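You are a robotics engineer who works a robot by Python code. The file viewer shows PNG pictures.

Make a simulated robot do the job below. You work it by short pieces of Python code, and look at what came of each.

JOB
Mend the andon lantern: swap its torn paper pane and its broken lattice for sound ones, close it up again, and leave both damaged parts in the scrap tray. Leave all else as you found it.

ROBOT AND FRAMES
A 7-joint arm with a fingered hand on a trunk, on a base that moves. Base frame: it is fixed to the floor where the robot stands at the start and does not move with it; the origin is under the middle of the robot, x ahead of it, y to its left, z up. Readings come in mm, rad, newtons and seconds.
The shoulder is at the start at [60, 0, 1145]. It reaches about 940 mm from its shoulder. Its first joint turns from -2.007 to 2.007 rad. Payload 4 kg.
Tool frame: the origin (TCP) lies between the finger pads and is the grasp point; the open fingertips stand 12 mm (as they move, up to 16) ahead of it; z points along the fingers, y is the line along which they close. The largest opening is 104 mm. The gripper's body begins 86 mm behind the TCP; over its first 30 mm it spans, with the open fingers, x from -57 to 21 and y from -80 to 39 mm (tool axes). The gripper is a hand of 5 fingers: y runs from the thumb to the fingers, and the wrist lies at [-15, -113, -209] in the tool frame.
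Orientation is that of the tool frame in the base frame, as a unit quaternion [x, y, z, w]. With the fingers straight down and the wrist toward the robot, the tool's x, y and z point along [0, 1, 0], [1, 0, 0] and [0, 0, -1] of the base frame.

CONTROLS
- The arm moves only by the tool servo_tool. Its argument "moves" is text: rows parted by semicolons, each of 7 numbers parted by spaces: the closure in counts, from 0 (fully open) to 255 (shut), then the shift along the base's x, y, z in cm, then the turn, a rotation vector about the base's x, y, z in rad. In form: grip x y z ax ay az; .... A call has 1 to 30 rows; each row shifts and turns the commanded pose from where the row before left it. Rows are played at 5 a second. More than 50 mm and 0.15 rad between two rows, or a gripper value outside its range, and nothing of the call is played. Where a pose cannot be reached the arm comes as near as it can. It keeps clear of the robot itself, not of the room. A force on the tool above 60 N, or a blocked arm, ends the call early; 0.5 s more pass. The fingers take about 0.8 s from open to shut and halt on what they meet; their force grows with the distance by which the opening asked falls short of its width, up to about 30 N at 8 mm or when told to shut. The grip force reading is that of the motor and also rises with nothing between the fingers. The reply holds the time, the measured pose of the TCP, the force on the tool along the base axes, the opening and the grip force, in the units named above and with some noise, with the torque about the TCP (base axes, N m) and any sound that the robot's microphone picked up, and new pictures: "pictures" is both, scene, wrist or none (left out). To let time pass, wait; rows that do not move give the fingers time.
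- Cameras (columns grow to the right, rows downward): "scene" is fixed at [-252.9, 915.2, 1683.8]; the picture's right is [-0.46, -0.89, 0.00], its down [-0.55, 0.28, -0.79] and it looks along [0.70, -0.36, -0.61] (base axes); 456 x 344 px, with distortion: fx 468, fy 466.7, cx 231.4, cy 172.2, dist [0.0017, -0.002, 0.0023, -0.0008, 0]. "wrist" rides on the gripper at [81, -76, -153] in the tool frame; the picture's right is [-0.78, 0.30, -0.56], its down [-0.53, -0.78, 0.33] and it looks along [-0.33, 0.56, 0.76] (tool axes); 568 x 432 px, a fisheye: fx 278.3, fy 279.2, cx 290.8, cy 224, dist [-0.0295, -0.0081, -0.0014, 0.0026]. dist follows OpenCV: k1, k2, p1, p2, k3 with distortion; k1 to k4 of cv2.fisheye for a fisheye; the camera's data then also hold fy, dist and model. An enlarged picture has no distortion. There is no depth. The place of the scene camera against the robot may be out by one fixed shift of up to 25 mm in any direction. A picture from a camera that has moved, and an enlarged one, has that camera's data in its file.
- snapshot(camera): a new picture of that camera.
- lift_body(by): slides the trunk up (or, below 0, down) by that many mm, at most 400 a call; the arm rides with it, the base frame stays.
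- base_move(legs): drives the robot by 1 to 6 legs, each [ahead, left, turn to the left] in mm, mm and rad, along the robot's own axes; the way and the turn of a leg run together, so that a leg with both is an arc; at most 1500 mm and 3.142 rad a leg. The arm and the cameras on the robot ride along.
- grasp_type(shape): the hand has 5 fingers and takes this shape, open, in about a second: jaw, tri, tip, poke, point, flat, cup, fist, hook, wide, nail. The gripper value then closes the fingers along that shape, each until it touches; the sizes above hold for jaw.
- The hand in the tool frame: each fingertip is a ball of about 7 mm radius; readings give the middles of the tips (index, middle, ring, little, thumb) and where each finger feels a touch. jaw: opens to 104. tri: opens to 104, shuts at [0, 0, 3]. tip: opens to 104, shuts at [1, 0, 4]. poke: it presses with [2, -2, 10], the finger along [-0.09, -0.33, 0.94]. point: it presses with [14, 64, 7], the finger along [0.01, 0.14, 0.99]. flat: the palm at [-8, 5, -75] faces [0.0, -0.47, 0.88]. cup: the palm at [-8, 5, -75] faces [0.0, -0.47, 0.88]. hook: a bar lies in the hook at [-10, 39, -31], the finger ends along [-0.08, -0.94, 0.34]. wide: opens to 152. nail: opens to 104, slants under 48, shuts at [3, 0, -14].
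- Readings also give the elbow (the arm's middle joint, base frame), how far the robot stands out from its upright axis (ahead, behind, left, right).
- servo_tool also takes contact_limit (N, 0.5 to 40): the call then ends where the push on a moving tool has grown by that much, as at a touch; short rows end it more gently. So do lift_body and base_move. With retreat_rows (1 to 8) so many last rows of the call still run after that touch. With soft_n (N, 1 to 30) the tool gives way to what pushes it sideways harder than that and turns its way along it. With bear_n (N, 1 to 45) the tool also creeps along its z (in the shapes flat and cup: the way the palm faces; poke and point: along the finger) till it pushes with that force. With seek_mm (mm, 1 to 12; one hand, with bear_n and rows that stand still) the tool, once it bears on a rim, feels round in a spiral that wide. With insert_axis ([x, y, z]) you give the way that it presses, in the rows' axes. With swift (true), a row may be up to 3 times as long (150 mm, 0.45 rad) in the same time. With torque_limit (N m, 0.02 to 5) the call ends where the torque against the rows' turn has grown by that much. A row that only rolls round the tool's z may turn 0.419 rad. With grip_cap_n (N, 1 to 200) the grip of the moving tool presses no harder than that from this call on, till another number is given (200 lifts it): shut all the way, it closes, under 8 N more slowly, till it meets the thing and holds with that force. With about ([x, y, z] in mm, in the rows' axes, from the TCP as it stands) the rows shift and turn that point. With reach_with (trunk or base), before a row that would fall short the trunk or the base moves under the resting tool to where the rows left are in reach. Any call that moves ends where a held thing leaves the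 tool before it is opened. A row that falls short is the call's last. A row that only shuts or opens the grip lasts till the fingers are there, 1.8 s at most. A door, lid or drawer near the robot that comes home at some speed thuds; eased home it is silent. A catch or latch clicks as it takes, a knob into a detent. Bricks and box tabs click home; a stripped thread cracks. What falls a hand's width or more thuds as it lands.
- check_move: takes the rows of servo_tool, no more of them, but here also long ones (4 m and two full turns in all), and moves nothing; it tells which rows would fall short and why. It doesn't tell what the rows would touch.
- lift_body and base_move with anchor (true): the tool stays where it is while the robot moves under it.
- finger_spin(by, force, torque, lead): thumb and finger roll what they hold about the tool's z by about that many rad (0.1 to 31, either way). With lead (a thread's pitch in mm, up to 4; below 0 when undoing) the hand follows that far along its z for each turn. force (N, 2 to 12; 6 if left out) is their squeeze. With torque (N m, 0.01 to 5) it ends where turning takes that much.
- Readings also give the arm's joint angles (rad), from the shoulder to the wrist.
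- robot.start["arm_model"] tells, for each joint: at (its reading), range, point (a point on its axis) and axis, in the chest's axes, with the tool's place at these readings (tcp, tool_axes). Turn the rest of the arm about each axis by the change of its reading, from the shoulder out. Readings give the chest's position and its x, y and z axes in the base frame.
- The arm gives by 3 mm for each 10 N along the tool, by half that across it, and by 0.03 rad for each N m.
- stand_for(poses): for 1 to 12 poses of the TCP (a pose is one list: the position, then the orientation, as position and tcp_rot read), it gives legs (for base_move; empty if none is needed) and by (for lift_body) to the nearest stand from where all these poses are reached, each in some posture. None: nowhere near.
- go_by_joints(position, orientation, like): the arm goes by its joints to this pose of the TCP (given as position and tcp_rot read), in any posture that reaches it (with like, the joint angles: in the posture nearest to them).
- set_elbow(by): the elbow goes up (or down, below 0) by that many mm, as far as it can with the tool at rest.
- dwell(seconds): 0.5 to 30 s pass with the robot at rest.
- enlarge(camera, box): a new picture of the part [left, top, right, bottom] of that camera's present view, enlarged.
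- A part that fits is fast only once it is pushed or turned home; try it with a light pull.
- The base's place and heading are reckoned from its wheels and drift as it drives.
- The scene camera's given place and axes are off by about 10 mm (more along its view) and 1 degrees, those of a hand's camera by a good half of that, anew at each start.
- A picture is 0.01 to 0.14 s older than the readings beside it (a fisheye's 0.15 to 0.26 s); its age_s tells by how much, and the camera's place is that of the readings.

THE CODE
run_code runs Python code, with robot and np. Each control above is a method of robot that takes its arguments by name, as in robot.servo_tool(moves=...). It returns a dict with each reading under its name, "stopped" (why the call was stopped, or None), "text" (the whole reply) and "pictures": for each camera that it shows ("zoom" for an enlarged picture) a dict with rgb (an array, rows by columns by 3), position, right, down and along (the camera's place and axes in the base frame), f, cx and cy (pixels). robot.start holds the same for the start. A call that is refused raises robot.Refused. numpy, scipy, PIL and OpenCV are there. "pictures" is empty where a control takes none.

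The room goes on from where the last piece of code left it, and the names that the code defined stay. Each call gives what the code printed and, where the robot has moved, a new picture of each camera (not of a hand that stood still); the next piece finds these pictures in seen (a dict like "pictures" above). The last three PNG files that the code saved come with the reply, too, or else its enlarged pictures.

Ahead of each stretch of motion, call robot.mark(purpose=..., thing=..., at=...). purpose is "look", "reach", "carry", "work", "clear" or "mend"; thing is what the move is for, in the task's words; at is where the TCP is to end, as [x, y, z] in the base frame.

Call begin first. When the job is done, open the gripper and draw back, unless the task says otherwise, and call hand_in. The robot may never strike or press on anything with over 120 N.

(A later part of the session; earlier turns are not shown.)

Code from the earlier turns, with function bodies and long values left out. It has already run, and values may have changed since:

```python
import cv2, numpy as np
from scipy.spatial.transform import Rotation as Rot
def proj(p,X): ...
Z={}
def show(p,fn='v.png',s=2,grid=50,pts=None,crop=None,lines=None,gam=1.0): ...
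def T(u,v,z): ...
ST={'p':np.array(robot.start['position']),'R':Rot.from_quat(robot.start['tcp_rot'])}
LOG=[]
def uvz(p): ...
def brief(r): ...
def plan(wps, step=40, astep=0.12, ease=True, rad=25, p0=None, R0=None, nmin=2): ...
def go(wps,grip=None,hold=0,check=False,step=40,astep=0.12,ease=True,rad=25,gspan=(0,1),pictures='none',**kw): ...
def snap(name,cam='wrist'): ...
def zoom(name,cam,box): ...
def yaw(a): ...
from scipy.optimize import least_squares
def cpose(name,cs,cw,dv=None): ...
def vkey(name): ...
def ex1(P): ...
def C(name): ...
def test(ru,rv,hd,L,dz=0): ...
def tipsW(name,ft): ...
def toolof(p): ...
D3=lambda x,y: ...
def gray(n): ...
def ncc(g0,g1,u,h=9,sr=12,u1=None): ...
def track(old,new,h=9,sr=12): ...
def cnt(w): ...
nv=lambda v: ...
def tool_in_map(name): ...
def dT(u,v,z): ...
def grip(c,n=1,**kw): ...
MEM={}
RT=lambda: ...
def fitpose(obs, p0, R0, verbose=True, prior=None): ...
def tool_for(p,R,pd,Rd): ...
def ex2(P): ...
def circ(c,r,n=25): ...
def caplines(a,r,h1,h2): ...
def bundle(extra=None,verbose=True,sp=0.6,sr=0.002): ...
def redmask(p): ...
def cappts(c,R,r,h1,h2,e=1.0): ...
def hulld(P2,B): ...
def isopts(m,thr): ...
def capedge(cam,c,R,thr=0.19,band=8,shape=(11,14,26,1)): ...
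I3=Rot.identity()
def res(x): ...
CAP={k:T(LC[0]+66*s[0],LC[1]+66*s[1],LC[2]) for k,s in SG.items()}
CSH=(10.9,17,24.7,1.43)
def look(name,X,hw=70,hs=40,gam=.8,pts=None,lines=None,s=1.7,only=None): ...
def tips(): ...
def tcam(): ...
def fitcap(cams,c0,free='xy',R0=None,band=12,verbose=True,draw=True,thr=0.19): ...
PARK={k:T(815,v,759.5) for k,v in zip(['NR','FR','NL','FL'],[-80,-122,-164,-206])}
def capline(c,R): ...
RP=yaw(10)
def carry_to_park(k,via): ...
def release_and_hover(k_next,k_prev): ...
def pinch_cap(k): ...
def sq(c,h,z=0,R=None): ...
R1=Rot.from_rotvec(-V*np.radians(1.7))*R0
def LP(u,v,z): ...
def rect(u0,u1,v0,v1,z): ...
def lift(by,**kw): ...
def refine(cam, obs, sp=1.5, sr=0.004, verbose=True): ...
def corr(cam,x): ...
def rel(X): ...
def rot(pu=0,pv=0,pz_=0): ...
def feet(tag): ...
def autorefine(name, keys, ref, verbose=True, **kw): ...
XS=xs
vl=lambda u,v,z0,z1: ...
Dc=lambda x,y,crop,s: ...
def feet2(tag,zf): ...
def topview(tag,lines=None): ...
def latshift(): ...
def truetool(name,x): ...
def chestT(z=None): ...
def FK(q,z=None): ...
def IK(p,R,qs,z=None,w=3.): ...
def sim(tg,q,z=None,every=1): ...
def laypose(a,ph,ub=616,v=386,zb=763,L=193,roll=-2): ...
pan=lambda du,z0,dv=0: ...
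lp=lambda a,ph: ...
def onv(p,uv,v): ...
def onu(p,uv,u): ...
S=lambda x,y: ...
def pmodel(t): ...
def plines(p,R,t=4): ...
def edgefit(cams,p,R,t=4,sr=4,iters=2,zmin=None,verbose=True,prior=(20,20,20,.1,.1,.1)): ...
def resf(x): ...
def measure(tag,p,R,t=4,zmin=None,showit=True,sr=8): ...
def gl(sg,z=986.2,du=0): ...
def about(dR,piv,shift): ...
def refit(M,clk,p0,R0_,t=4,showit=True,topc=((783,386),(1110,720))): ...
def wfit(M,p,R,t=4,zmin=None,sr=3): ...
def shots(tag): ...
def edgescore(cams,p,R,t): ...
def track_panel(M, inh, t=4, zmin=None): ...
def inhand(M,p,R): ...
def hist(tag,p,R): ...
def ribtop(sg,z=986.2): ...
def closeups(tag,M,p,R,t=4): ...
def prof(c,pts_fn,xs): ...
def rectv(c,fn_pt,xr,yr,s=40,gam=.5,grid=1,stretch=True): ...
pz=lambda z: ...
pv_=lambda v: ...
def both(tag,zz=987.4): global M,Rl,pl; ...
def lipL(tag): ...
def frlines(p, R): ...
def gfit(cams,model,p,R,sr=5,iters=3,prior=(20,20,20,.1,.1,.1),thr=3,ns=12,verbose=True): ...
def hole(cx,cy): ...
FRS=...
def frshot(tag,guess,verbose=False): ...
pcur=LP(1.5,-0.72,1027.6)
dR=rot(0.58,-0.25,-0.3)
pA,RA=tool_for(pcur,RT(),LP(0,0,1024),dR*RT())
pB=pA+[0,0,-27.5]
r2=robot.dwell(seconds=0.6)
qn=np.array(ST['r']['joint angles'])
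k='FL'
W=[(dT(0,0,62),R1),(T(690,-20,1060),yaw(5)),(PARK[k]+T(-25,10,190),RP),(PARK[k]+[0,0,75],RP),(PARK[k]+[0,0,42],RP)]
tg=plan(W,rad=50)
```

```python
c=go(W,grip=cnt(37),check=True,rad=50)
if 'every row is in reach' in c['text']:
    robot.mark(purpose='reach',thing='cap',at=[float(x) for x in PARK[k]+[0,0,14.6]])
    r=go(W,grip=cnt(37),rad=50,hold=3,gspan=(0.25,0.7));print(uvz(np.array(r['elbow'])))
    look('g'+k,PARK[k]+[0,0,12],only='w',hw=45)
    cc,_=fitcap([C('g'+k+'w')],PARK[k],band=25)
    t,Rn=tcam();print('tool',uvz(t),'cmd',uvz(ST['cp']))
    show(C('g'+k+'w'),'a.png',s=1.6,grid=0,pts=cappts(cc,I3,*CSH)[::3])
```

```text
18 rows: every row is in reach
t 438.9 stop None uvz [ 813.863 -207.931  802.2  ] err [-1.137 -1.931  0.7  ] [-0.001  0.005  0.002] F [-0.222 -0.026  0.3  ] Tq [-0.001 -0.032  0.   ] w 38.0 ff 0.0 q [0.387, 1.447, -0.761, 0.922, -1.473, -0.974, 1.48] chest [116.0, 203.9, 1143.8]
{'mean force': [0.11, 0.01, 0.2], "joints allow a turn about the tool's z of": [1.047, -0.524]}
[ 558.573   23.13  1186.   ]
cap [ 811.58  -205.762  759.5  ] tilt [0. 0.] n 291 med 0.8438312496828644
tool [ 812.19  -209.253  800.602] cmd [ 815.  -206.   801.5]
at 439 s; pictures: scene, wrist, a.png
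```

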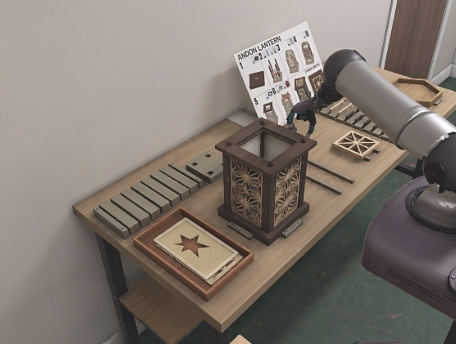

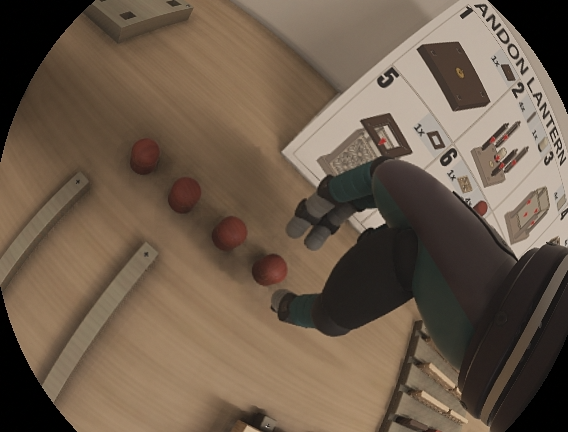

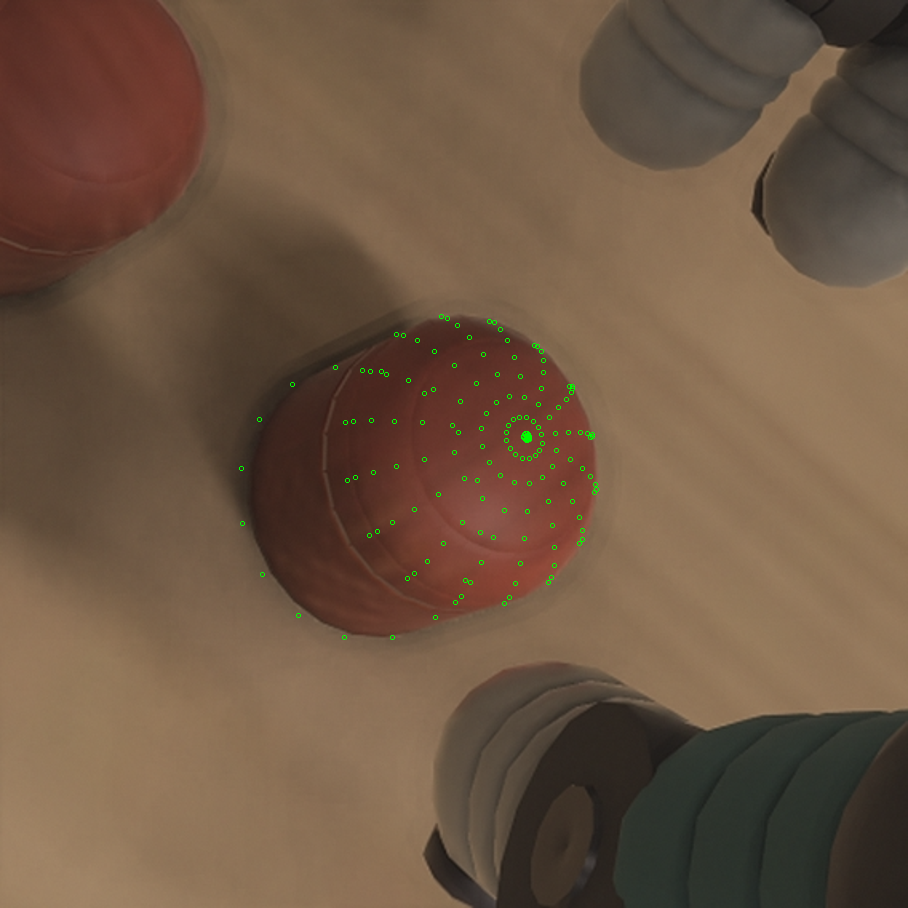

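```python
zoom('gall','wrist',[115,120,305,310])
CT={}
for k_ in ['FL','NL','FR','NR']:
    CT[k_],_=fitcap([C('gall')],PARK[k_]+T(-3,0,0),band=12)
d=cc+T(0.4,-0.4,14.2)+RP.apply([0,-0.2,0])-t;d[2]=773.6-ST['cp'][2];print(uvz(d))
assert np.linalg.norm(d[:2])<5
r=go([(ST['cp']+d*[1,1,0.4],RP),(ST['cp']+d,RP)],step=10,rad=5);assert r['stopped'] is None
r=grip(255,2,grip_cap_n=12)
MEM[k+'_repick']=(ST['cp'].copy(),ST['p'].copy(),tcam())
look('i'+k,PARK[k]+[0,0,12],only='w',hw=45)
t,Rn=tcam();cc2,_=fitcap([C('i'+k+'w')],cc,free='xyz',band=25);print('in hand',Rn.inv().apply(cc2-t))
show(C('i'+k+'w'),'a.png',s=1.6,grid=0,pts=cappts(cc2,I3,*CSH)[::3])
```

```text
cap [ 813.118 -206.949  759.5  ] tilt [0. 0.] n 124 med 0.6697656694141187
cap [ 813.263 -165.831  759.5  ] tilt [0. 0.] n 127 med 1.297276380973642
cap [ 811.485 -122.528  759.5  ] tilt [0. 0.] n 129 med 0.725220328371563
cap [811.708 -79.164 759.5  ] tilt [0. 0.] n 117 med 0.6074861028708085
[ -0.407   3.056 -27.9  ]
t 440.1 stop None uvz [ 814.187 -203.796  773.6  ] err [-0.406 -0.851  0.   ] [-0.001  0.005  0.002] F [ 0.708  0.489 -0.2  ] Tq [0.013 0.006 0.   ] w 38.0 ff 0.1 q [0.394, 1.496, -0.742, 0.894, -1.45, -0.944, 1.459] chest [116.0, 203.9, 1143.8]
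{"joints allow a turn about the tool's z of": [0.873, -0.524]}
t 442.0 stop None uvz [ 813.991 -204.044  773.1  ] err [-0.602 -1.1   -0.5  ] [-0.001  0.005  0.002] F [-0.016 -0.632  0.4  ] Tq [-0.015  0.016 -0.02 ] w 12.4 ff 11.8 q [0.396, 1.497, -0.742, 0.894, -1.45, -0.942, 1.457] chest [116.0, 203.9, 1143.8]
{'mean force': [0.01, -0.15, 0.08], 'touch': [[3.0, 2.7, 1.4], [-9.0, 11.3, 3.3], None, None, [-1.6, -8.4, 1.6]], "joints allow a turn about the tool's z of": [0.873, -0.524]}
[[7.7, 3.8, 3.5], [-9.4, 16.6, 4.2], [-24.8, -7.0, -60.0], [-35.5, -6.5, -66.1], [0.7, -13.3, 2.0]]
cap [ 846.889 -234.174  713.515] tilt [0. 0.] n 215 med 1.9000887922958896
in hand [-34.343  28.78   60.064]
at 442 s; pictures: scene, wrist, a.png
```

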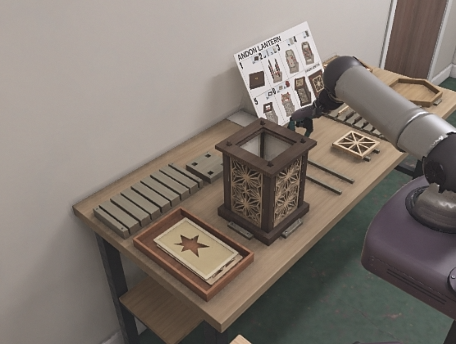

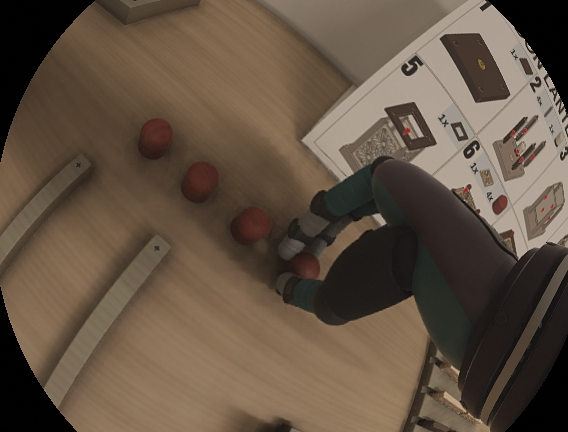

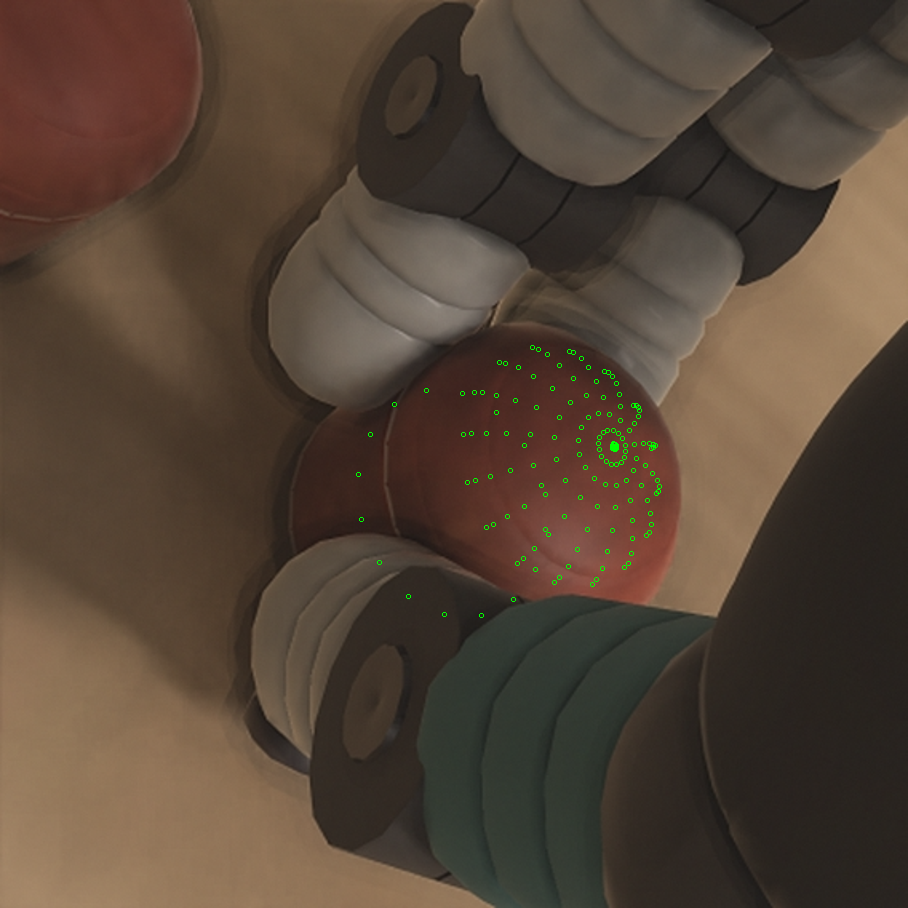

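```python
for i in [17,18,19,21,25,26,28,32,33,35,39,40,42]:
    r_=LOG[i];ft=r_['fingertips'];tc=r_.get('touch');print(i,r_['grip_width'],r_['finger_force'],[ft[j] for j in (0,1,4)],[tc[j] for j in (0,1,4)] if tc else None)
print(LOG[-2]['fingertips'])
show(C('uFLw'),'b.png',s=1.5,grid=0);show(C('pFLw'),'c.png',s=1.5,grid=0)
cc2,_=fitcap([C('iFLw')],cc+T(1,-6,0),free='xy',band=25);print('in hand',Rn.inv().apply(cc2-t))
show(C('iFLw'),'a.png',s=1.6,grid=0,pts=cappts(cc2,I3,*CSH)[::3])
```

```text
17 28.5 0.0 [[9.3, 21.7, 3.6], [-9.4, 22.3, 3.8], [-0.1, -23.4, 2.9]] None
18 11.9 7.5 [[10.1, 12.5, 4.5], [-8.5, 12.4, 3.9], [0.2, -16.2, 3.8]] [[7.2, 9.4, 6.4], [-4.2, 8.7, 4.1], [-1.5, -11.0, 2.4]]
19 11.9 8.7 [[9.3, 12.6, 4.9], [-8.9, 11.8, 2.9], [0.2, -16.2, 3.8]] [[6.8, 9.2, 3.9], [-4.5, 8.5, 3.7], [-1.4, -10.2, 3.6]]
21 11.0 9.2 [[9.2, 11.8, 5.1], [-9.5, 11.6, 4.0], [0.2, -15.7, 2.7]] [[7.1, 8.5, 6.0], [-4.0, 8.3, 4.1], [-1.2, -10.0, 2.6]]
25 12.7 7.1 [[9.5, 12.2, 4.8], [-8.6, 14.2, 3.3], [-0.3, -16.9, 4.1]] [[5.3, 9.5, 5.9], [-6.2, 9.0, 3.0], [-1.5, -11.5, 2.1]]
26 14.0 8.9 [[10.7, 10.8, 4.0], [-9.1, 12.5, 3.4], [-2.3, -15.0, 1.9]] [[6.9, 7.4, 3.5], [-4.7, 10.5, 4.3], [-2.6, -10.6, 1.5]]
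28 13.1 8.6 [[9.2, 12.1, 3.7], [-8.6, 11.4, 2.7], [-0.4, -15.6, 2.9]] [[6.2, 7.3, 4.2], [-6.3, 9.3, 3.5], [-1.4, -10.4, 1.8]]
32 14.8 6.6 [[8.8, 14.8, 3.7], [-8.2, 14.4, 3.6], [0.5, -14.6, 2.8]] [[8.3, 11.5, 2.8], [-4.9, 10.0, 2.9], [-0.4, -8.9, 2.7]]
33 13.4 8.5 [[9.5, 15.2, 4.1], [-8.3, 13.6, 2.6], [0.6, -13.5, 2.8]] [[7.3, 11.2, 3.3], [-5.2, 9.2, 1.7], [-0.2, -8.5, 3.0]]
35 13.1 7.9 [[8.8, 13.5, 4.2], [-8.7, 13.4, 3.6], [0.4, -13.8, 2.3]] [[5.5, 9.7, 2.7], [-4.7, 11.1, 4.7], [0.7, -8.7, 1.8]]
39 12.4 6.3 [[9.5, 14.8, 5.1], [-9.4, 12.0, 4.9], [0.3, -15.8, 3.2]] [[5.7, 10.8, 7.2], [-3.7, 8.6, 4.4], [-0.8, -9.9, 3.2]]
40 12.8 9.0 [[8.9, 14.0, 3.8], [-9.4, 12.0, 4.9], [-0.2, -15.1, 3.1]] [[6.0, 10.4, 3.7], [-5.0, 9.4, 3.7], [-1.1, -9.6, 2.9]]
42 13.2 9.5 [[9.2, 12.6, 3.7], [-8.9, 10.9, 2.4], [-0.7, -15.7, 2.3]] [[5.4, 9.5, 5.2], [-6.6, 8.4, 4.1], [-0.9, -10.4, 2.4]]
[[8.4, 26.0, 4.2], [-8.1, 26.1, 4.0], [-25.1, -6.8, -55.6], [-36.7, -7.9, -62.0], [-0.5, -25.7, 3.0]]
cap [ 813.296 -213.269  759.5  ] tilt [0. 0.] n 250 med 1.8865905942122367
in hand [-7.799 -0.981 14.35 ]
at 442 s; pictures: b.png, c.png, a.png
```

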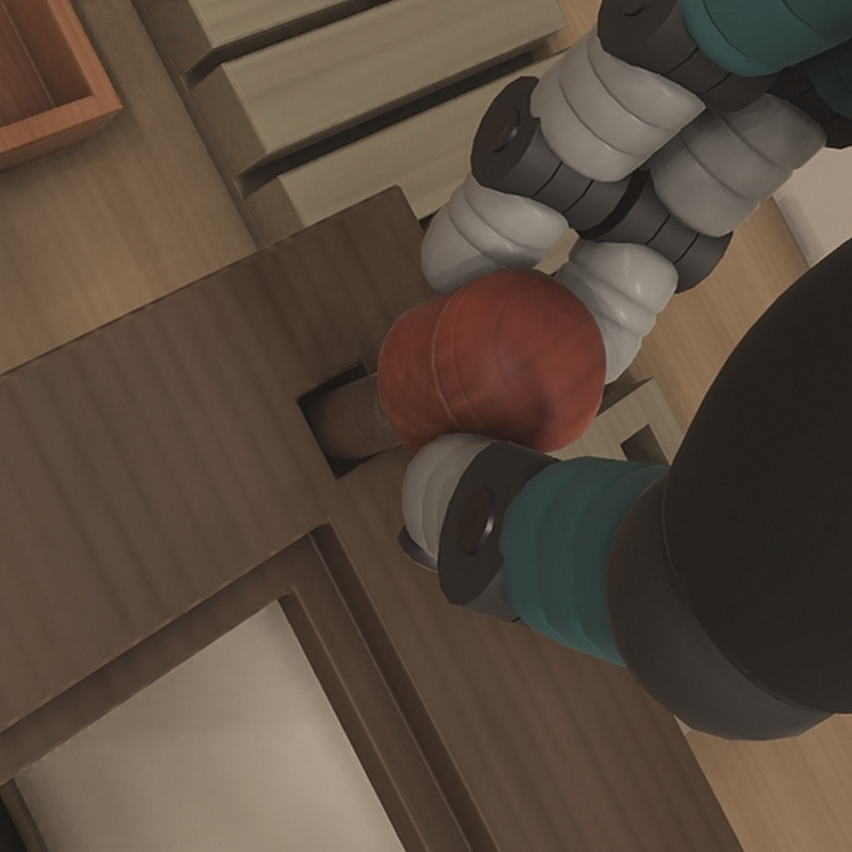

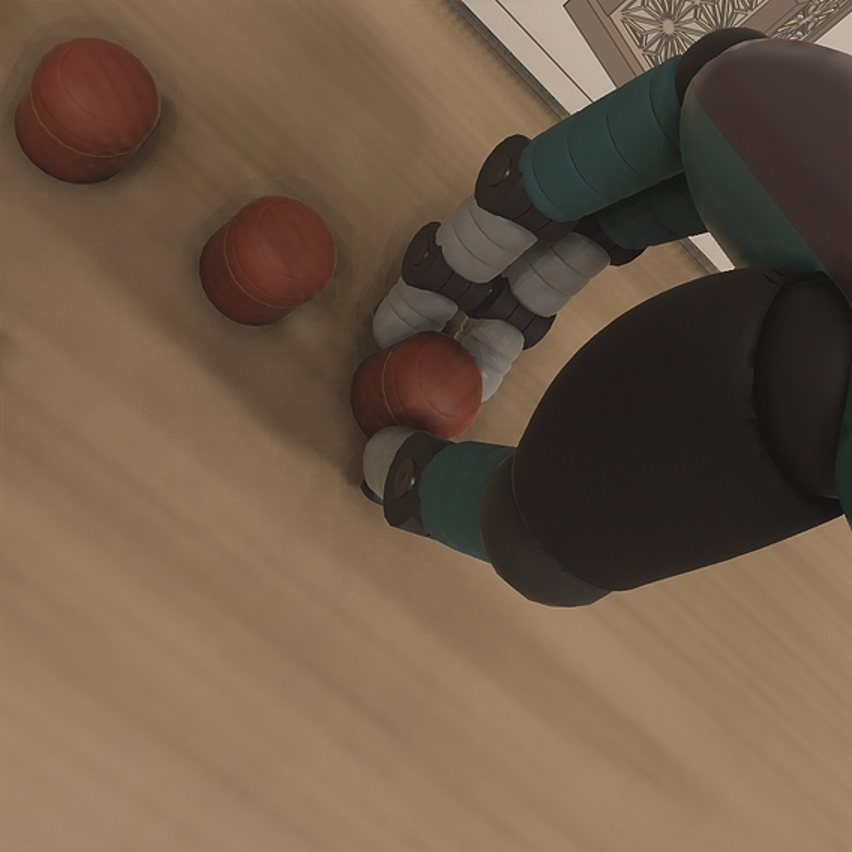

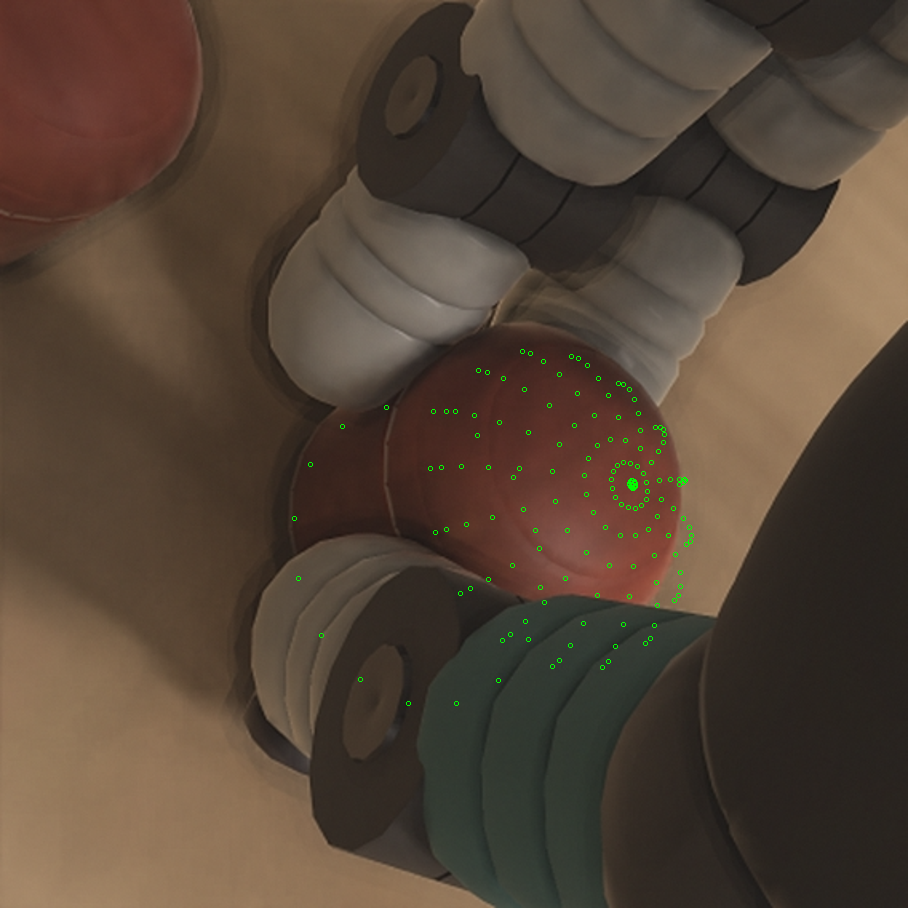

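```python
robot.mark(purpose='mend',thing='cap',at=[float(x) for x in dT(0,-6,0)])
r=grip(cnt(38),2)
look('g2'+k,PARK[k]+[0,-3,12],only='w',hw=45)
t,Rn=tcam();print('tool',uvz(t))
cc,_=fitcap([C('g2'+k+'w')],cc+T(1.5,-6,0),band=25);print('in hand',Rn.inv().apply(cc-t))
cc3,_=fitcap([C('g2'+k+'w')],cc,free='xyz',band=12);print('in hand',Rn.inv().apply(cc3-t))
show(C('g2'+k+'w'),'a.png',s=1.6,grid=0,pts=cappts(cc,I3,*CSH)[::3])
# reference: old symmetric grips
for kk in ['NR','FR','NL','FL']:
    try:
        nm='h'+kk+'w';t0,Rn0=toolof(Z[nm]);c_,_=fitcap([C(nm)],CAP[kk],band=20,verbose=False)
        print(kk,'cap by camera',rel(c_).round(1),'tool at pick',rel(MEM[kk+'_pick'][3][0]).round(1),'hover tool',rel(t0).round(1))
    except Exception as e: print(kk,e)
```

```text
t 443.3 stop None uvz [ 814.025 -203.95   773.1  ] err [-0.568 -1.006 -0.5  ] [-0.001  0.005  0.002] F [-0.188  0.068  0.1  ] Tq [0.   0.   0.03] w 37.8 ff 0.0 q [0.396, 1.497, -0.742, 0.894, -1.45, -0.942, 1.459] chest [116.0, 203.9, 1143.8]
{'mean force': [0.1, 0.1, 0.2], "joints allow a turn about the tool's z of": [0.873, -0.524]}
[[9.7, 25.8, 3.9], [-9.1, 25.5, 2.6], [-24.6, -7.1, -55.6], [-37.0, -8.0, -62.3], [-0.7, -26.6, 3.2]]
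tool [ 813.013 -205.437  773.881]
cap [ 814.633 -214.293  759.5  ] tilt [0. 0.] n 338 med 1.6563953503961955
in hand [-9.038  0.153 14.358]
cap [ 818.322 -217.313  752.379] tilt [0. 0.] n 416 med 0.5358963480539032
in hand [-12.671   3.309  21.448]
NR 'hNRw'
FR cap by camera [ 67.7 -68.6 998.7] tool at pick [  66.4  -66.5 1011.9] hover tool [  67.8  -68.2 1041.4]
NL cap by camera [-65.6  65.7 998.7] tool at pick [ -66.4   64.1 1016. ] hover tool [ -66.4   64.4 1038.7]
FL cap by camera [ 67.   65.5 998.7] tool at pick [  66.6   64.4 1013.2] hover tool [  65.7   64.4 1041.1]
at 443 s; pictures: scene, wrist, a.png
```

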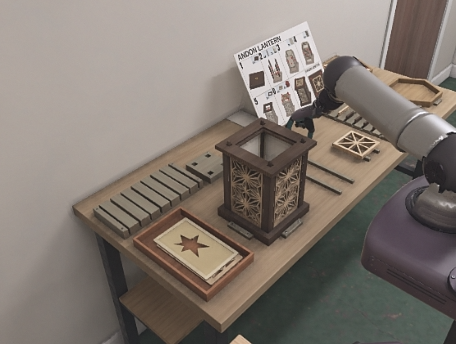

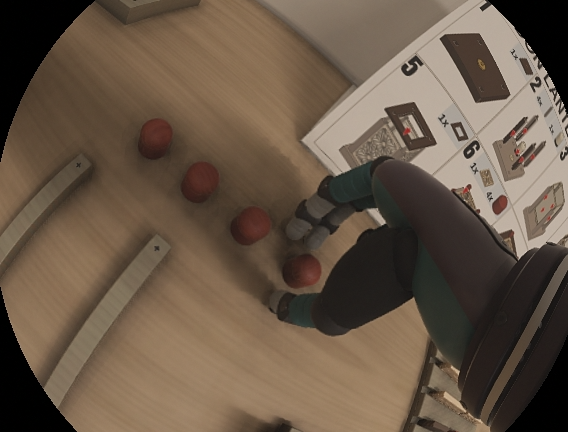

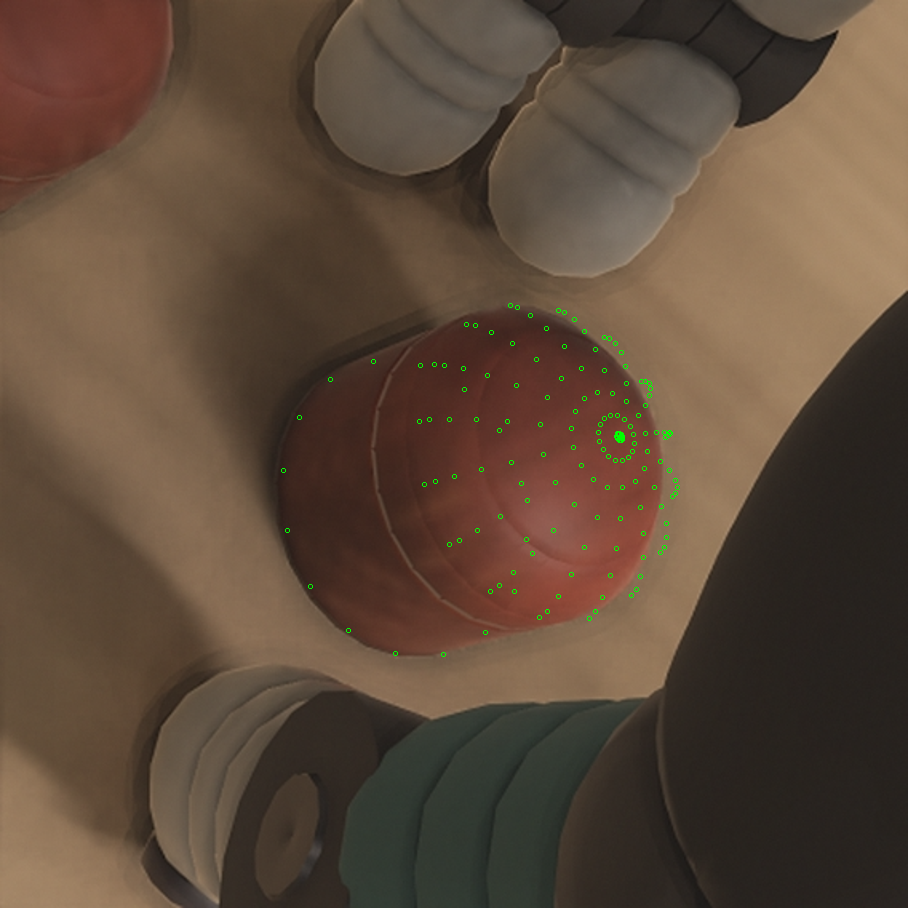

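```python
from scipy.spatial import ConvexHull
def capE(cam,c,R,shape,band=20,thr=0.19):
    B=capedge(cam,c,R,thr=thr,band=band,shape=shape)
    d=hulld(B,B);return B[np.abs(d)<0.7]
def tcam_of(nm):
    t,R=toolof(Z[nm]);return t,Rot.from_matrix(R)
# shape from three free-standing views
V3=[('gFLw',T(811.6,-205.8,759.5)),('g2FLw',T(814.4,-214,759.5)),('hFLw',CAP['FL']),('hNLw',CAP['NL']),('hFRw',CAP['FR'])]
Es=[capE(C(n_),fitcap([C(n_)],c_,band=20,verbose=False)[0],I3,CSH)[::2] for n_,c_ in V3]
def res(x):
    o=[]
    for i,(n_,c_) in enumerate(V3):
        o.append(hulld(proj(C(n_),cappts(c_+T(x[4+3*i],x[5+3*i],x[6+3*i]),I3,*x[:4])),Es[i]));o.append([x[6+3*i]*3])
    return np.concatenate(o)
s_=least_squares(res,np.r_[CSH,np.zeros(15)],loss='soft_l1',f_scale=.7,max_nfev=40);print(s_.x.round(2),np.median(np.abs(s_.fun)))
CSH2=tuple(s_.x[:4])
```

```text
[10.8  15.75 26.18  1.59  1.16 -0.99 -0.9   0.97 -0.91 -1.67 -0.28 -0.33  2.19  0.33 -0.28 -0.03  0.67 -2.4   1.73] 0.3229849675353442
at 443 s; pictures: none, as the robot has not moved
```

```python
def caphand(nm,guess=(0,0),z=14.3,tilt=False,band=25,verbose=True):
    # cap base centre in the tool frame, from the unhidden outline only
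    c=C(nm);t,Rn=tcam_of(nm);Rup=Rn*Rot.from_rotvec([np.pi,0,0])
    def mk(x):
        R=Rup if not tilt else Rn*Rot.from_rotvec([x[2],x[3],0])*Rot.from_rotvec([np.pi,0,0])
        return t+Rn.apply([x[0],x[1],z]),R
    x=np.r_[guess,np.zeros(2 if tilt else 0)]
    for bd in (band,band/2):
        B=capE(c,*mk(x),CSH2,band=bd)
        s=least_squares(lambda x:np.r_[hulld(proj(c,cappts(*mk(x),*CSH2)),B),x[2:]*20],x,loss='cauchy',f_scale=1.0,x_scale=[1,1,.05,.05][:len(x)]);x=s.x
    if verbose: print(nm,'in hand',x[:2].round(2),np.degrees(x[2:]).round(1),'n',len(B),'med',np.median(np.abs(s.fun)).round(2))
    return x,mk(x)
for nm,z_ in [('uFRw',13.2),('uNLw',16.5),('uFLw',14.5),('pFRw',13.2),('pNLw',13.5),('pFLw',13.2)]:
    caphand(nm,z=z_,band=20);caphand(nm,z=z_,tilt=True,band=20)
for z_ in (13.6,14.4,15.2):
    x_,_=caphand('g2FLw',(-8.5,0),z=z_)
caphand('iFLw',(-7,1));caphand('gFLw',(3,0),z=41.8)
x_,(c_,R_)=caphand('g2FLw',(-8.5,0),z=14.3)
show(C('g2FLw'),'a.png',s=1.6,grid=0,pts=cappts(c_,R_,*CSH2)[::3])
x2,(c_,R_)=caphand('uFLw',z=14.5,tilt=True)
show(C('uFLw'),'b.png',s=1.6,grid=0,pts=cappts(c_,R_,*CSH2)[::3])
```

```text
uFRw in hand [-1.23  0.3 ] [] n 407 med 0.41
uFRw in hand [-1.26 -0.22] [ 2.8 -0.1] n 407 med 0.24
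uNLw in hand [0.98 1.64] [] n 447 med 0.33
uNLw in hand [0.8  1.56] [ 0.5 -1.2] n 447 med 0.24
uFLw in hand [0.26 0.88] [] n 436 med 0.85
uFLw in hand [0.85 0.63] [1.5 3.7] n 436 med 0.25
pFRw in hand [-1.39 -0.15] [] n 356 med 0.6
pFRw in hand [-1.81 -0.47] [ 2.  -2.6] n 356 med 0.53
pNLw in hand [-0.09  0.87] [] n 262 med 0.57
pNLw in hand [-0.76  0.57] [ 1.9 -4.3] n 262 med 0.41
pFLw in hand [0.06 0.53] [] n 241 med 0.39
pFLw in hand [-0.33  0.88] [-1.9 -2.2] n 241 med 0.34
g2FLw in hand [-8.17 -0.48] [] n 614 med 1.05
g2FLw in hand [-8.7  -0.06] [] n 614 med 0.81
g2FLw in hand [-9.23  0.33] [] n 614 med 0.53
iFLw in hand [-7.26  0.23] [] n 269 med 0.88
gFLw in hand [2.33 1.16] [] n 694 med 0.45
g2FLw in hand [-8.64 -0.11] [] n 614 med 0.83
uFLw in hand [0.85 0.63] [1.5 3.7] n 436 med 0.25
at 443 s; pictures: a.png, b.png
```

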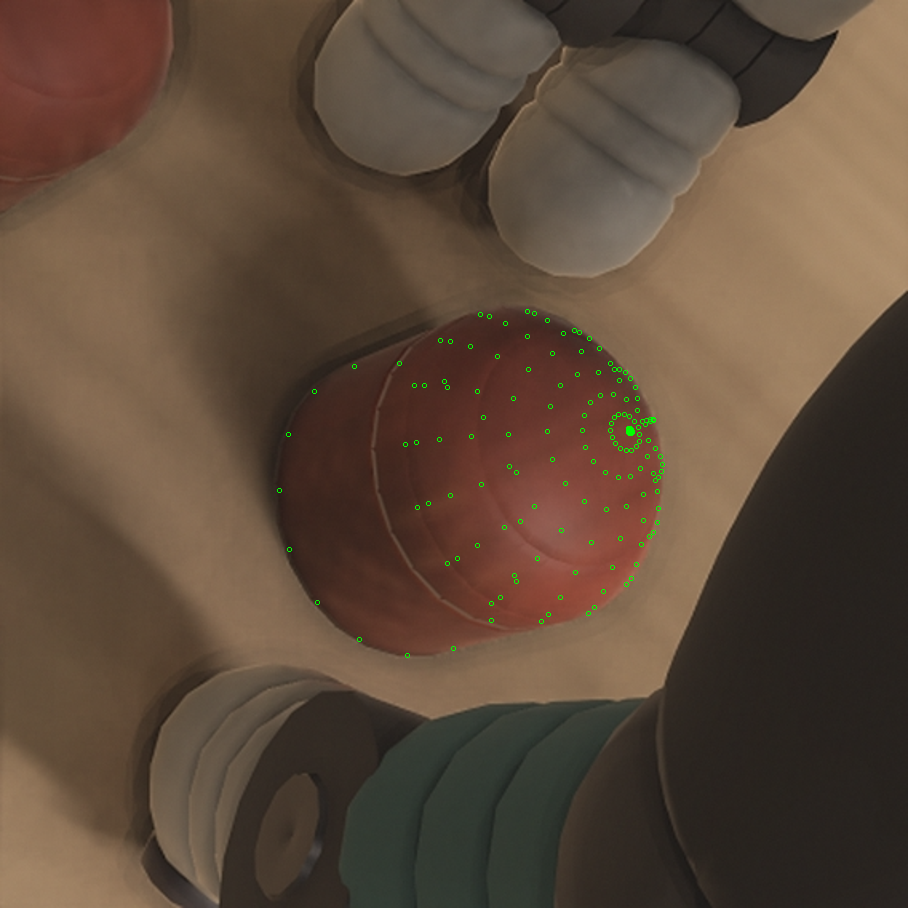

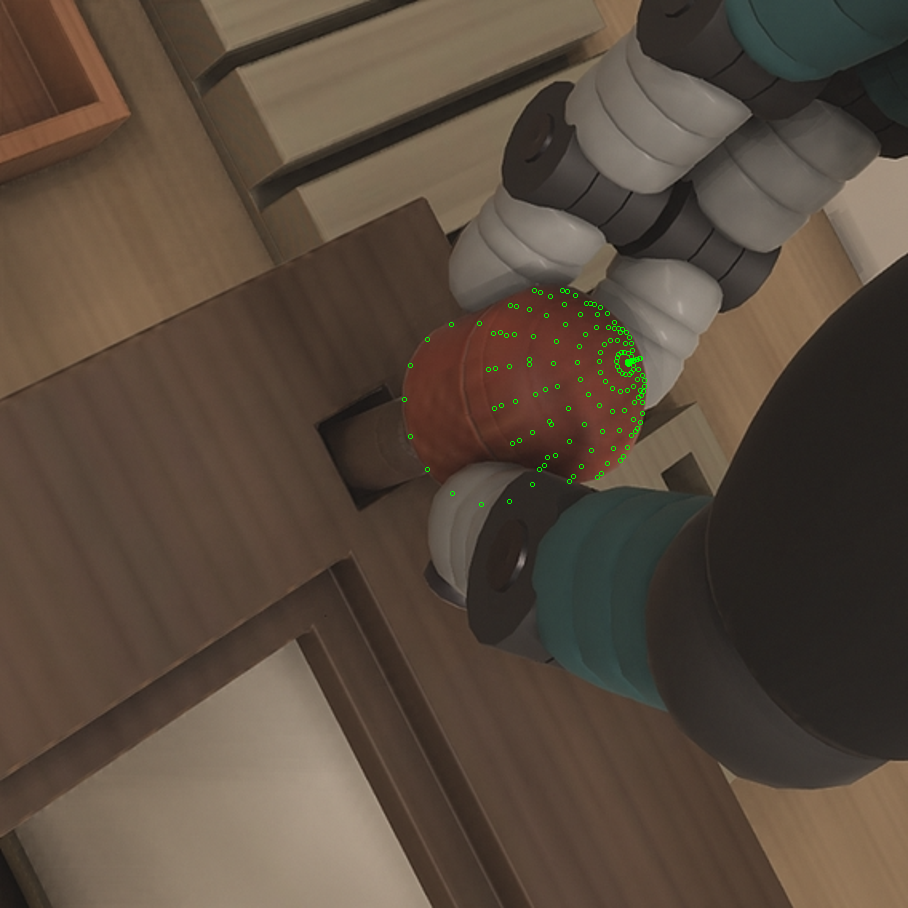

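```python
d=RP.apply([-9.3,-0.6,0]);d[2]=0
r=go([(ST['cp']+d,RP)],step=5,hold=2)
look('g3'+k,PARK[k]+[0,-3,12],only='w',hw=45);x_,_=caphand('g3FLw',(0.5,0.5),z=14.3)
if abs(x_[0]-0.6)<0.8:
    r=grip(255,1,grip_cap_n=6)
    look('i2'+k,PARK[k]+[0,-3,12],only='w',hw=45);x_,(c_,R_)=caphand('i2FLw',(0.5,0.5),z=14.3,tilt=True)
    show(C('i2FLw'),'a.png',s=1.6,grid=0,pts=cappts(c_,R_,*CSH2)[::3])
```

```text
t 444.2 stop None uvz [ 816.112 -212.89   773.4  ] err [ 0.495 -0.683 -0.2  ] [0.001 0.006 0.002] F [ 0.052 -0.444  0.8  ] Tq [ 0.013  0.006 -0.01 ] w 37.8 ff 0.0 q [0.419, 1.515, -0.75, 0.846, -1.463, -0.953, 1.482] chest [116.0, 203.8, 1143.8]
{'mean force': [-0.1, 0.23, -0.32], "joints allow a turn about the tool's z of": [0.873, -0.524]}
g3FLw in hand [-0.18  0.23] [] n 647 med 1.04
t 446.1 stop None uvz [ 816.112 -212.89   773.3  ] err [ 0.495 -0.683 -0.3  ] [0.001 0.006 0.002] F [ 0.214 -0.29   0.   ] Tq [ 0.032 -0.001  0.   ] w 14.1 ff 6.1 q [0.419, 1.515, -0.749, 0.848, -1.461, -0.951, 1.482] chest [116.0, 203.8, 1143.8]
{'mean force': [0.04, 0.04, 0.08], 'touch': [[6.1, 10.5, 3.1], [-6.0, 8.8, 5.2], None, None, [2.3, -9.4, 3.1]], "joints allow a turn about the tool's z of": [0.873, -0.524]}
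[[8.4, 15.9, 4.2], [-9.0, 14.8, 3.7], [-24.1, -7.9, -60.9], [-36.4, -8.4, -66.1], [-0.1, -15.3, 3.0]]
i2FLw in hand [0.54 2.22] [-2.9 -2.8] n 484 med 0.73
at 446 s; pictures: scene, wrist, a.png
```

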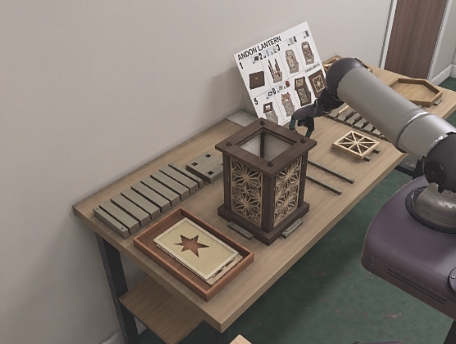

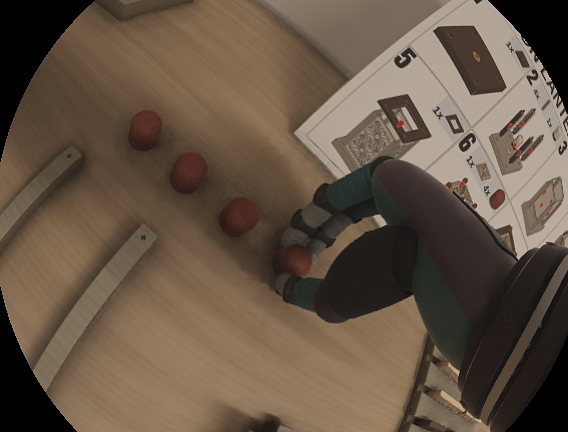

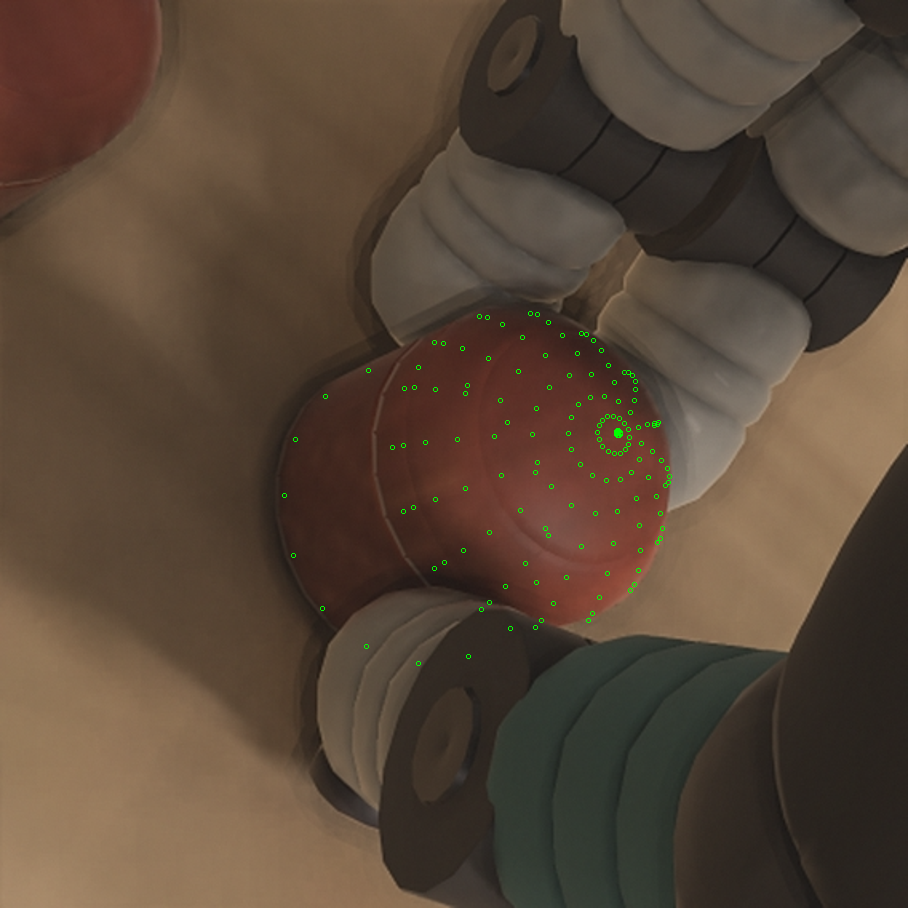

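```python
def to_peg(k,zh=1031.5,off=T(0,0,0)):
    cu=uvz(CAP[k]);H=T(cu[0],cu[1],zh)-RP.apply([0.3,0.6,0])+off;u0=uvz(ST['cp'])
    W=[(dT(0,0,70),RP),(T(u0[0]-25,min(u0[1]+25,-85),960),RP),(T(min(cu[0]+25,770),5,1078),RP),(H+[0,0,36],RP),(H,RP)]
    c=go(W,check=True,rad=45);assert 'every row is in reach' in c['text']
    robot.mark(purpose='carry',thing='cap',at=[float(x) for x in CAP[k]+[0,0,14.3]])
    r=go(W,rad=45,hold=4);assert r['stopped'] is None
    print(r['fingertips'],'elbow',uvz(np.array(r['elbow'])).round());return r
def peglines(c): return [circ(c+[0,0,0],5),circ(c+[0,0,8.8],5),circ(c+[0,0,12.3],3)]
def pegview(tag,k,lines=None):
    X=CAP[k]+[0,0,17]
    w=snap('tmpw');w['cam']='wrist';u=proj(C('tmpw'),X);zoom(tag+'w','wrist',[u[0]-40,u[1]-40,u[0]+40,u[1]+40])
    u=proj(C('S0'),X);zoom(tag+'s','scene',[u[0]-20,u[1]-15,u[0]+20,u[1]+15])
    L=peglines(CAP[k]) if lines is None else lines
    show(C(tag+'w'),'a.png',s=1.7,gam=.5,grid=50,lines=L);show(corr(C(tag+'s'),XS),'b.png',s=2,gam=.55,grid=50,lines=L)
r=to_peg('FL')
pegview('jFL','FL')
x_,(c_,R_)=caphand('jFLw',(0.3,0.6),z=14.3);print('cap',rel(c_))
x_,(c_,R_)=caphand('jFLw',(0.3,0.6),z=14.3,tilt=True);print('cap',rel(c_),'tool',rel(tcam_of('jFLw')[0]),'cmd',rel(ST['cp']))
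```

```text
19 rows: every row is in reach
t 451.5 stop None uvz [ 745.594  218.305 1032.6  ] err [ 1.033 -0.595  1.1  ] [-0.001  0.005  0.002] F [ 0.026 -0.222 -0.2  ] Tq [ 0.012 -0.026 -0.01 ] w 15.7 ff 6.0 q [-0.908, 0.674, -1.112, 1.88, -1.752, -0.635, 1.993] chest [114.1, 204.9, 1144.6]
{'mean force': [0.27, 0.11, -0.15], 'touch': [[6.7, 11.8, 2.8], [-5.0, 11.2, 3.1], None, None, [1.6, -8.3, 2.1]], "joints allow a turn about the tool's z of": [0.698, -5.76]}
[[8.9, 15.5, 4.4], [-8.8, 11.7, 3.2], [-25.2, -4.3, -65.0], [-36.3, -5.5, -70.4], [-0.7, -13.3, 2.3]] elbow [ 370.  326. 1419.]
jFLw in hand [1.69 2.57] [] n 780 med 1.27
cap [  68.162   65.943 1017.914]
jFLw in hand [2.03 2.18] [2.7 3. ] n 780 med 0.43
cap [  67.722   66.208 1017.916] tool [  66.018   63.826 1032.226] cmd [  65.461   65.6   1031.5  ]
at 451 s; pictures: scene, wrist, a.png, b.png
```

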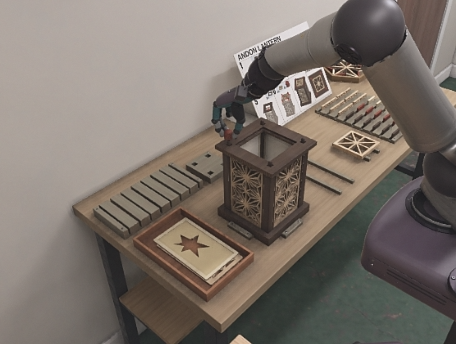

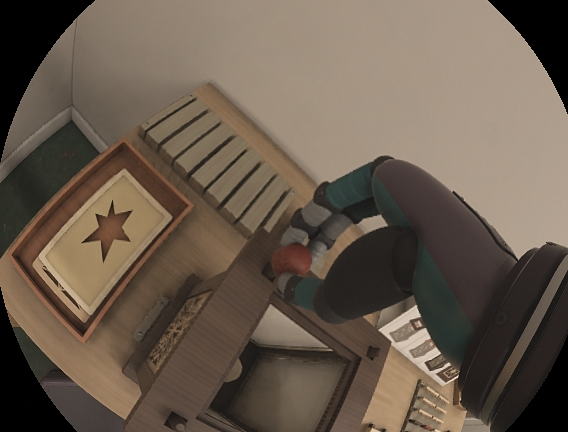

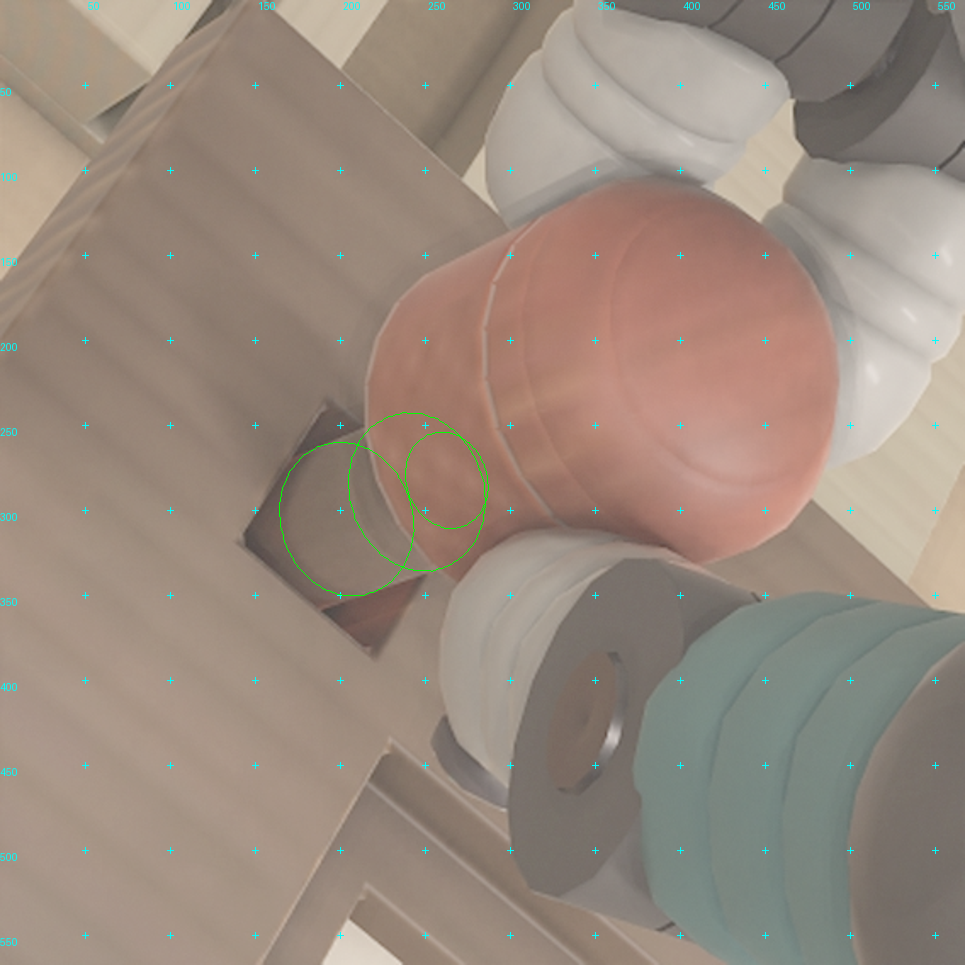

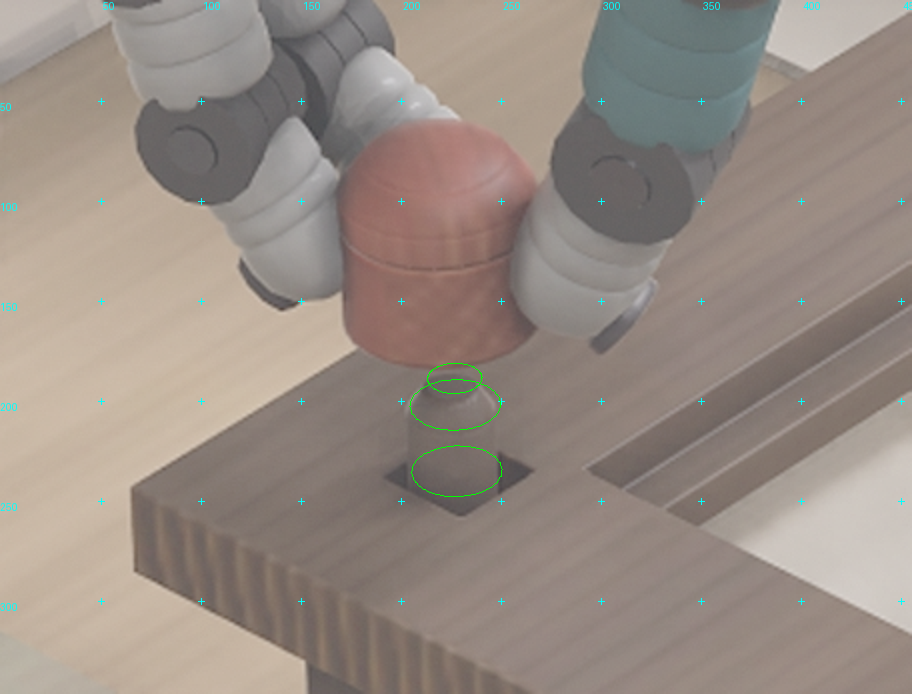

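```python
zoom('fs','scene',[208,110,325,198]);cS=corr(C('fs'),XS)
FRS2=FRS+[((-91.5,30,-11),(-91.5,-60,-11)),((91.5,-30,0),(91.5,-85,0)),((85,-91.5,0),(-85,-91.5,0)),((50,-56,0),(-50,-56,0))]+hole(-66,-66)+hole(66,-66)
FP0,FR0=gfit([cS],FRS2,LP(-1.2,0.5,998.0),RT(),sr=4,iters=3,prior=(5,5,.02,.0005,.0005,.03))
cS0=corr(C('f1s'),XS);gfit([cS0],FRS,LP(0,0,998.0),RT(),sr=4,iters=3,prior=(5,5,.02,.0005,.0005,.03))
def wcorr(tag,k,hw=95):
    # shift of the wrist camera that puts the frame's edges where they are
    u=proj(C('tmpw'),CAP[k]);zoom(tag+'f','wrist',[u[0]-hw,u[1]-hw+25,u[0]+hw,min(431,u[1]+hw+25)])
    su,sv=np.sign(rel(CAP[k])[:2]);mod=hole(su*66,sv*66)
    mod+=[((-85,91.5,0),(85,91.5,0)),((91.5,85,0),(91.5,-85,0)),((-50,56,0),(50,56,0)),((56,50,0),(56,-50,0)),((-50,-56,0),(50,-56,0)),((-85,-91.5,0),(85,-91.5,0)),((-91.5,85,-11),(-91.5,-85,-11))]+hole(-su*66,sv*66)
    p,R=gfit([C(tag+'f')],mod,FP0,FR0,sr=6,iters=4,ns=20,thr=2.5,prior=(5,5,2,.003,.003,.004))
    X=FP0+FR0.apply([su*66,sv*66,0]);sh=X-(p+R.apply([su*66,sv*66,0]));print('camera shift',uvz(sh).round(2))
    show(C(tag+'f'),'c.png',s=1.6,gam=.5,grid=0,lines=frlines(p,R));return np.r_[sh,0,0,0]
def capboth(tag,k,c0,xw,tilt=True):
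    cams=[corr(C(tag+'w'),xw),corr(C(tag+'s'),XS)]
    def mk(x): return c0+T(*x[:3]),Rot.from_rotvec(T(x[3],x[4],0))
    x=np.zeros(5)
    for bd in (22,8):
        E=[capE(c,*mk(x),CSH2,band=bd,thr=th) for c,th in zip(cams,(0.19,0.16))]
        s=least_squares(lambda x:np.r_[np.concatenate([hulld(proj(c,cappts(*mk(x),*CSH2)),B) for c,B in zip(cams,E)]),x[3:]*(30 if tilt else 3000)],x,loss='cauchy',f_scale=1.0,x_scale=[1,1,1,.05,.05]);x=s.x
    c,R=mk(x);print('cap base',rel(c).round(2),'axis lean (u,v) deg',np.degrees(uvz(R.apply([0,0,1]))[:2]).round(1),'n',[len(e) for e in E],'med',np.median(np.abs(s.fun)).round(2))
    P=cappts(c,R,*CSH2)[::4]
    show(cams[0],'a.png',s=1.5,gam=.5,grid=0,lines=peglines(CAP[k]),pts=P);show(cams[1],'b.png',s=2,gam=.55,grid=0,lines=peglines(CAP[k]),pts=P)
    return c,R
xw=wcorr('jFL','FL')
cb,Rb=capboth('jFL','FL',c_+xw[:3],xw)
```

```text
gfit [677.79 154.67 999.43] rel [ -1.31   1.37 999.43] rot [ 0.02 -0.   -0.06] n 160 med 0.22
gfit [678.54 153.53 998.  ] rel [ -0.56   0.23 998.  ] rot [ 0.01 -0.02 -0.08] n 88 med 0.23
gfit [678.86 152.91 998.26] rel [ -0.24  -0.39 998.26] rot [ 0.01 -0.09 -0.17] n 70 med 0.03
camera shift [-1.21  1.89  1.08]
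cap base [  65.96   68.46 1020.82] axis lean (u,v) deg [-0.1  0.2] n [780, 325] med 0.54
at 451 s; pictures: c.png, a.png, b.png
```

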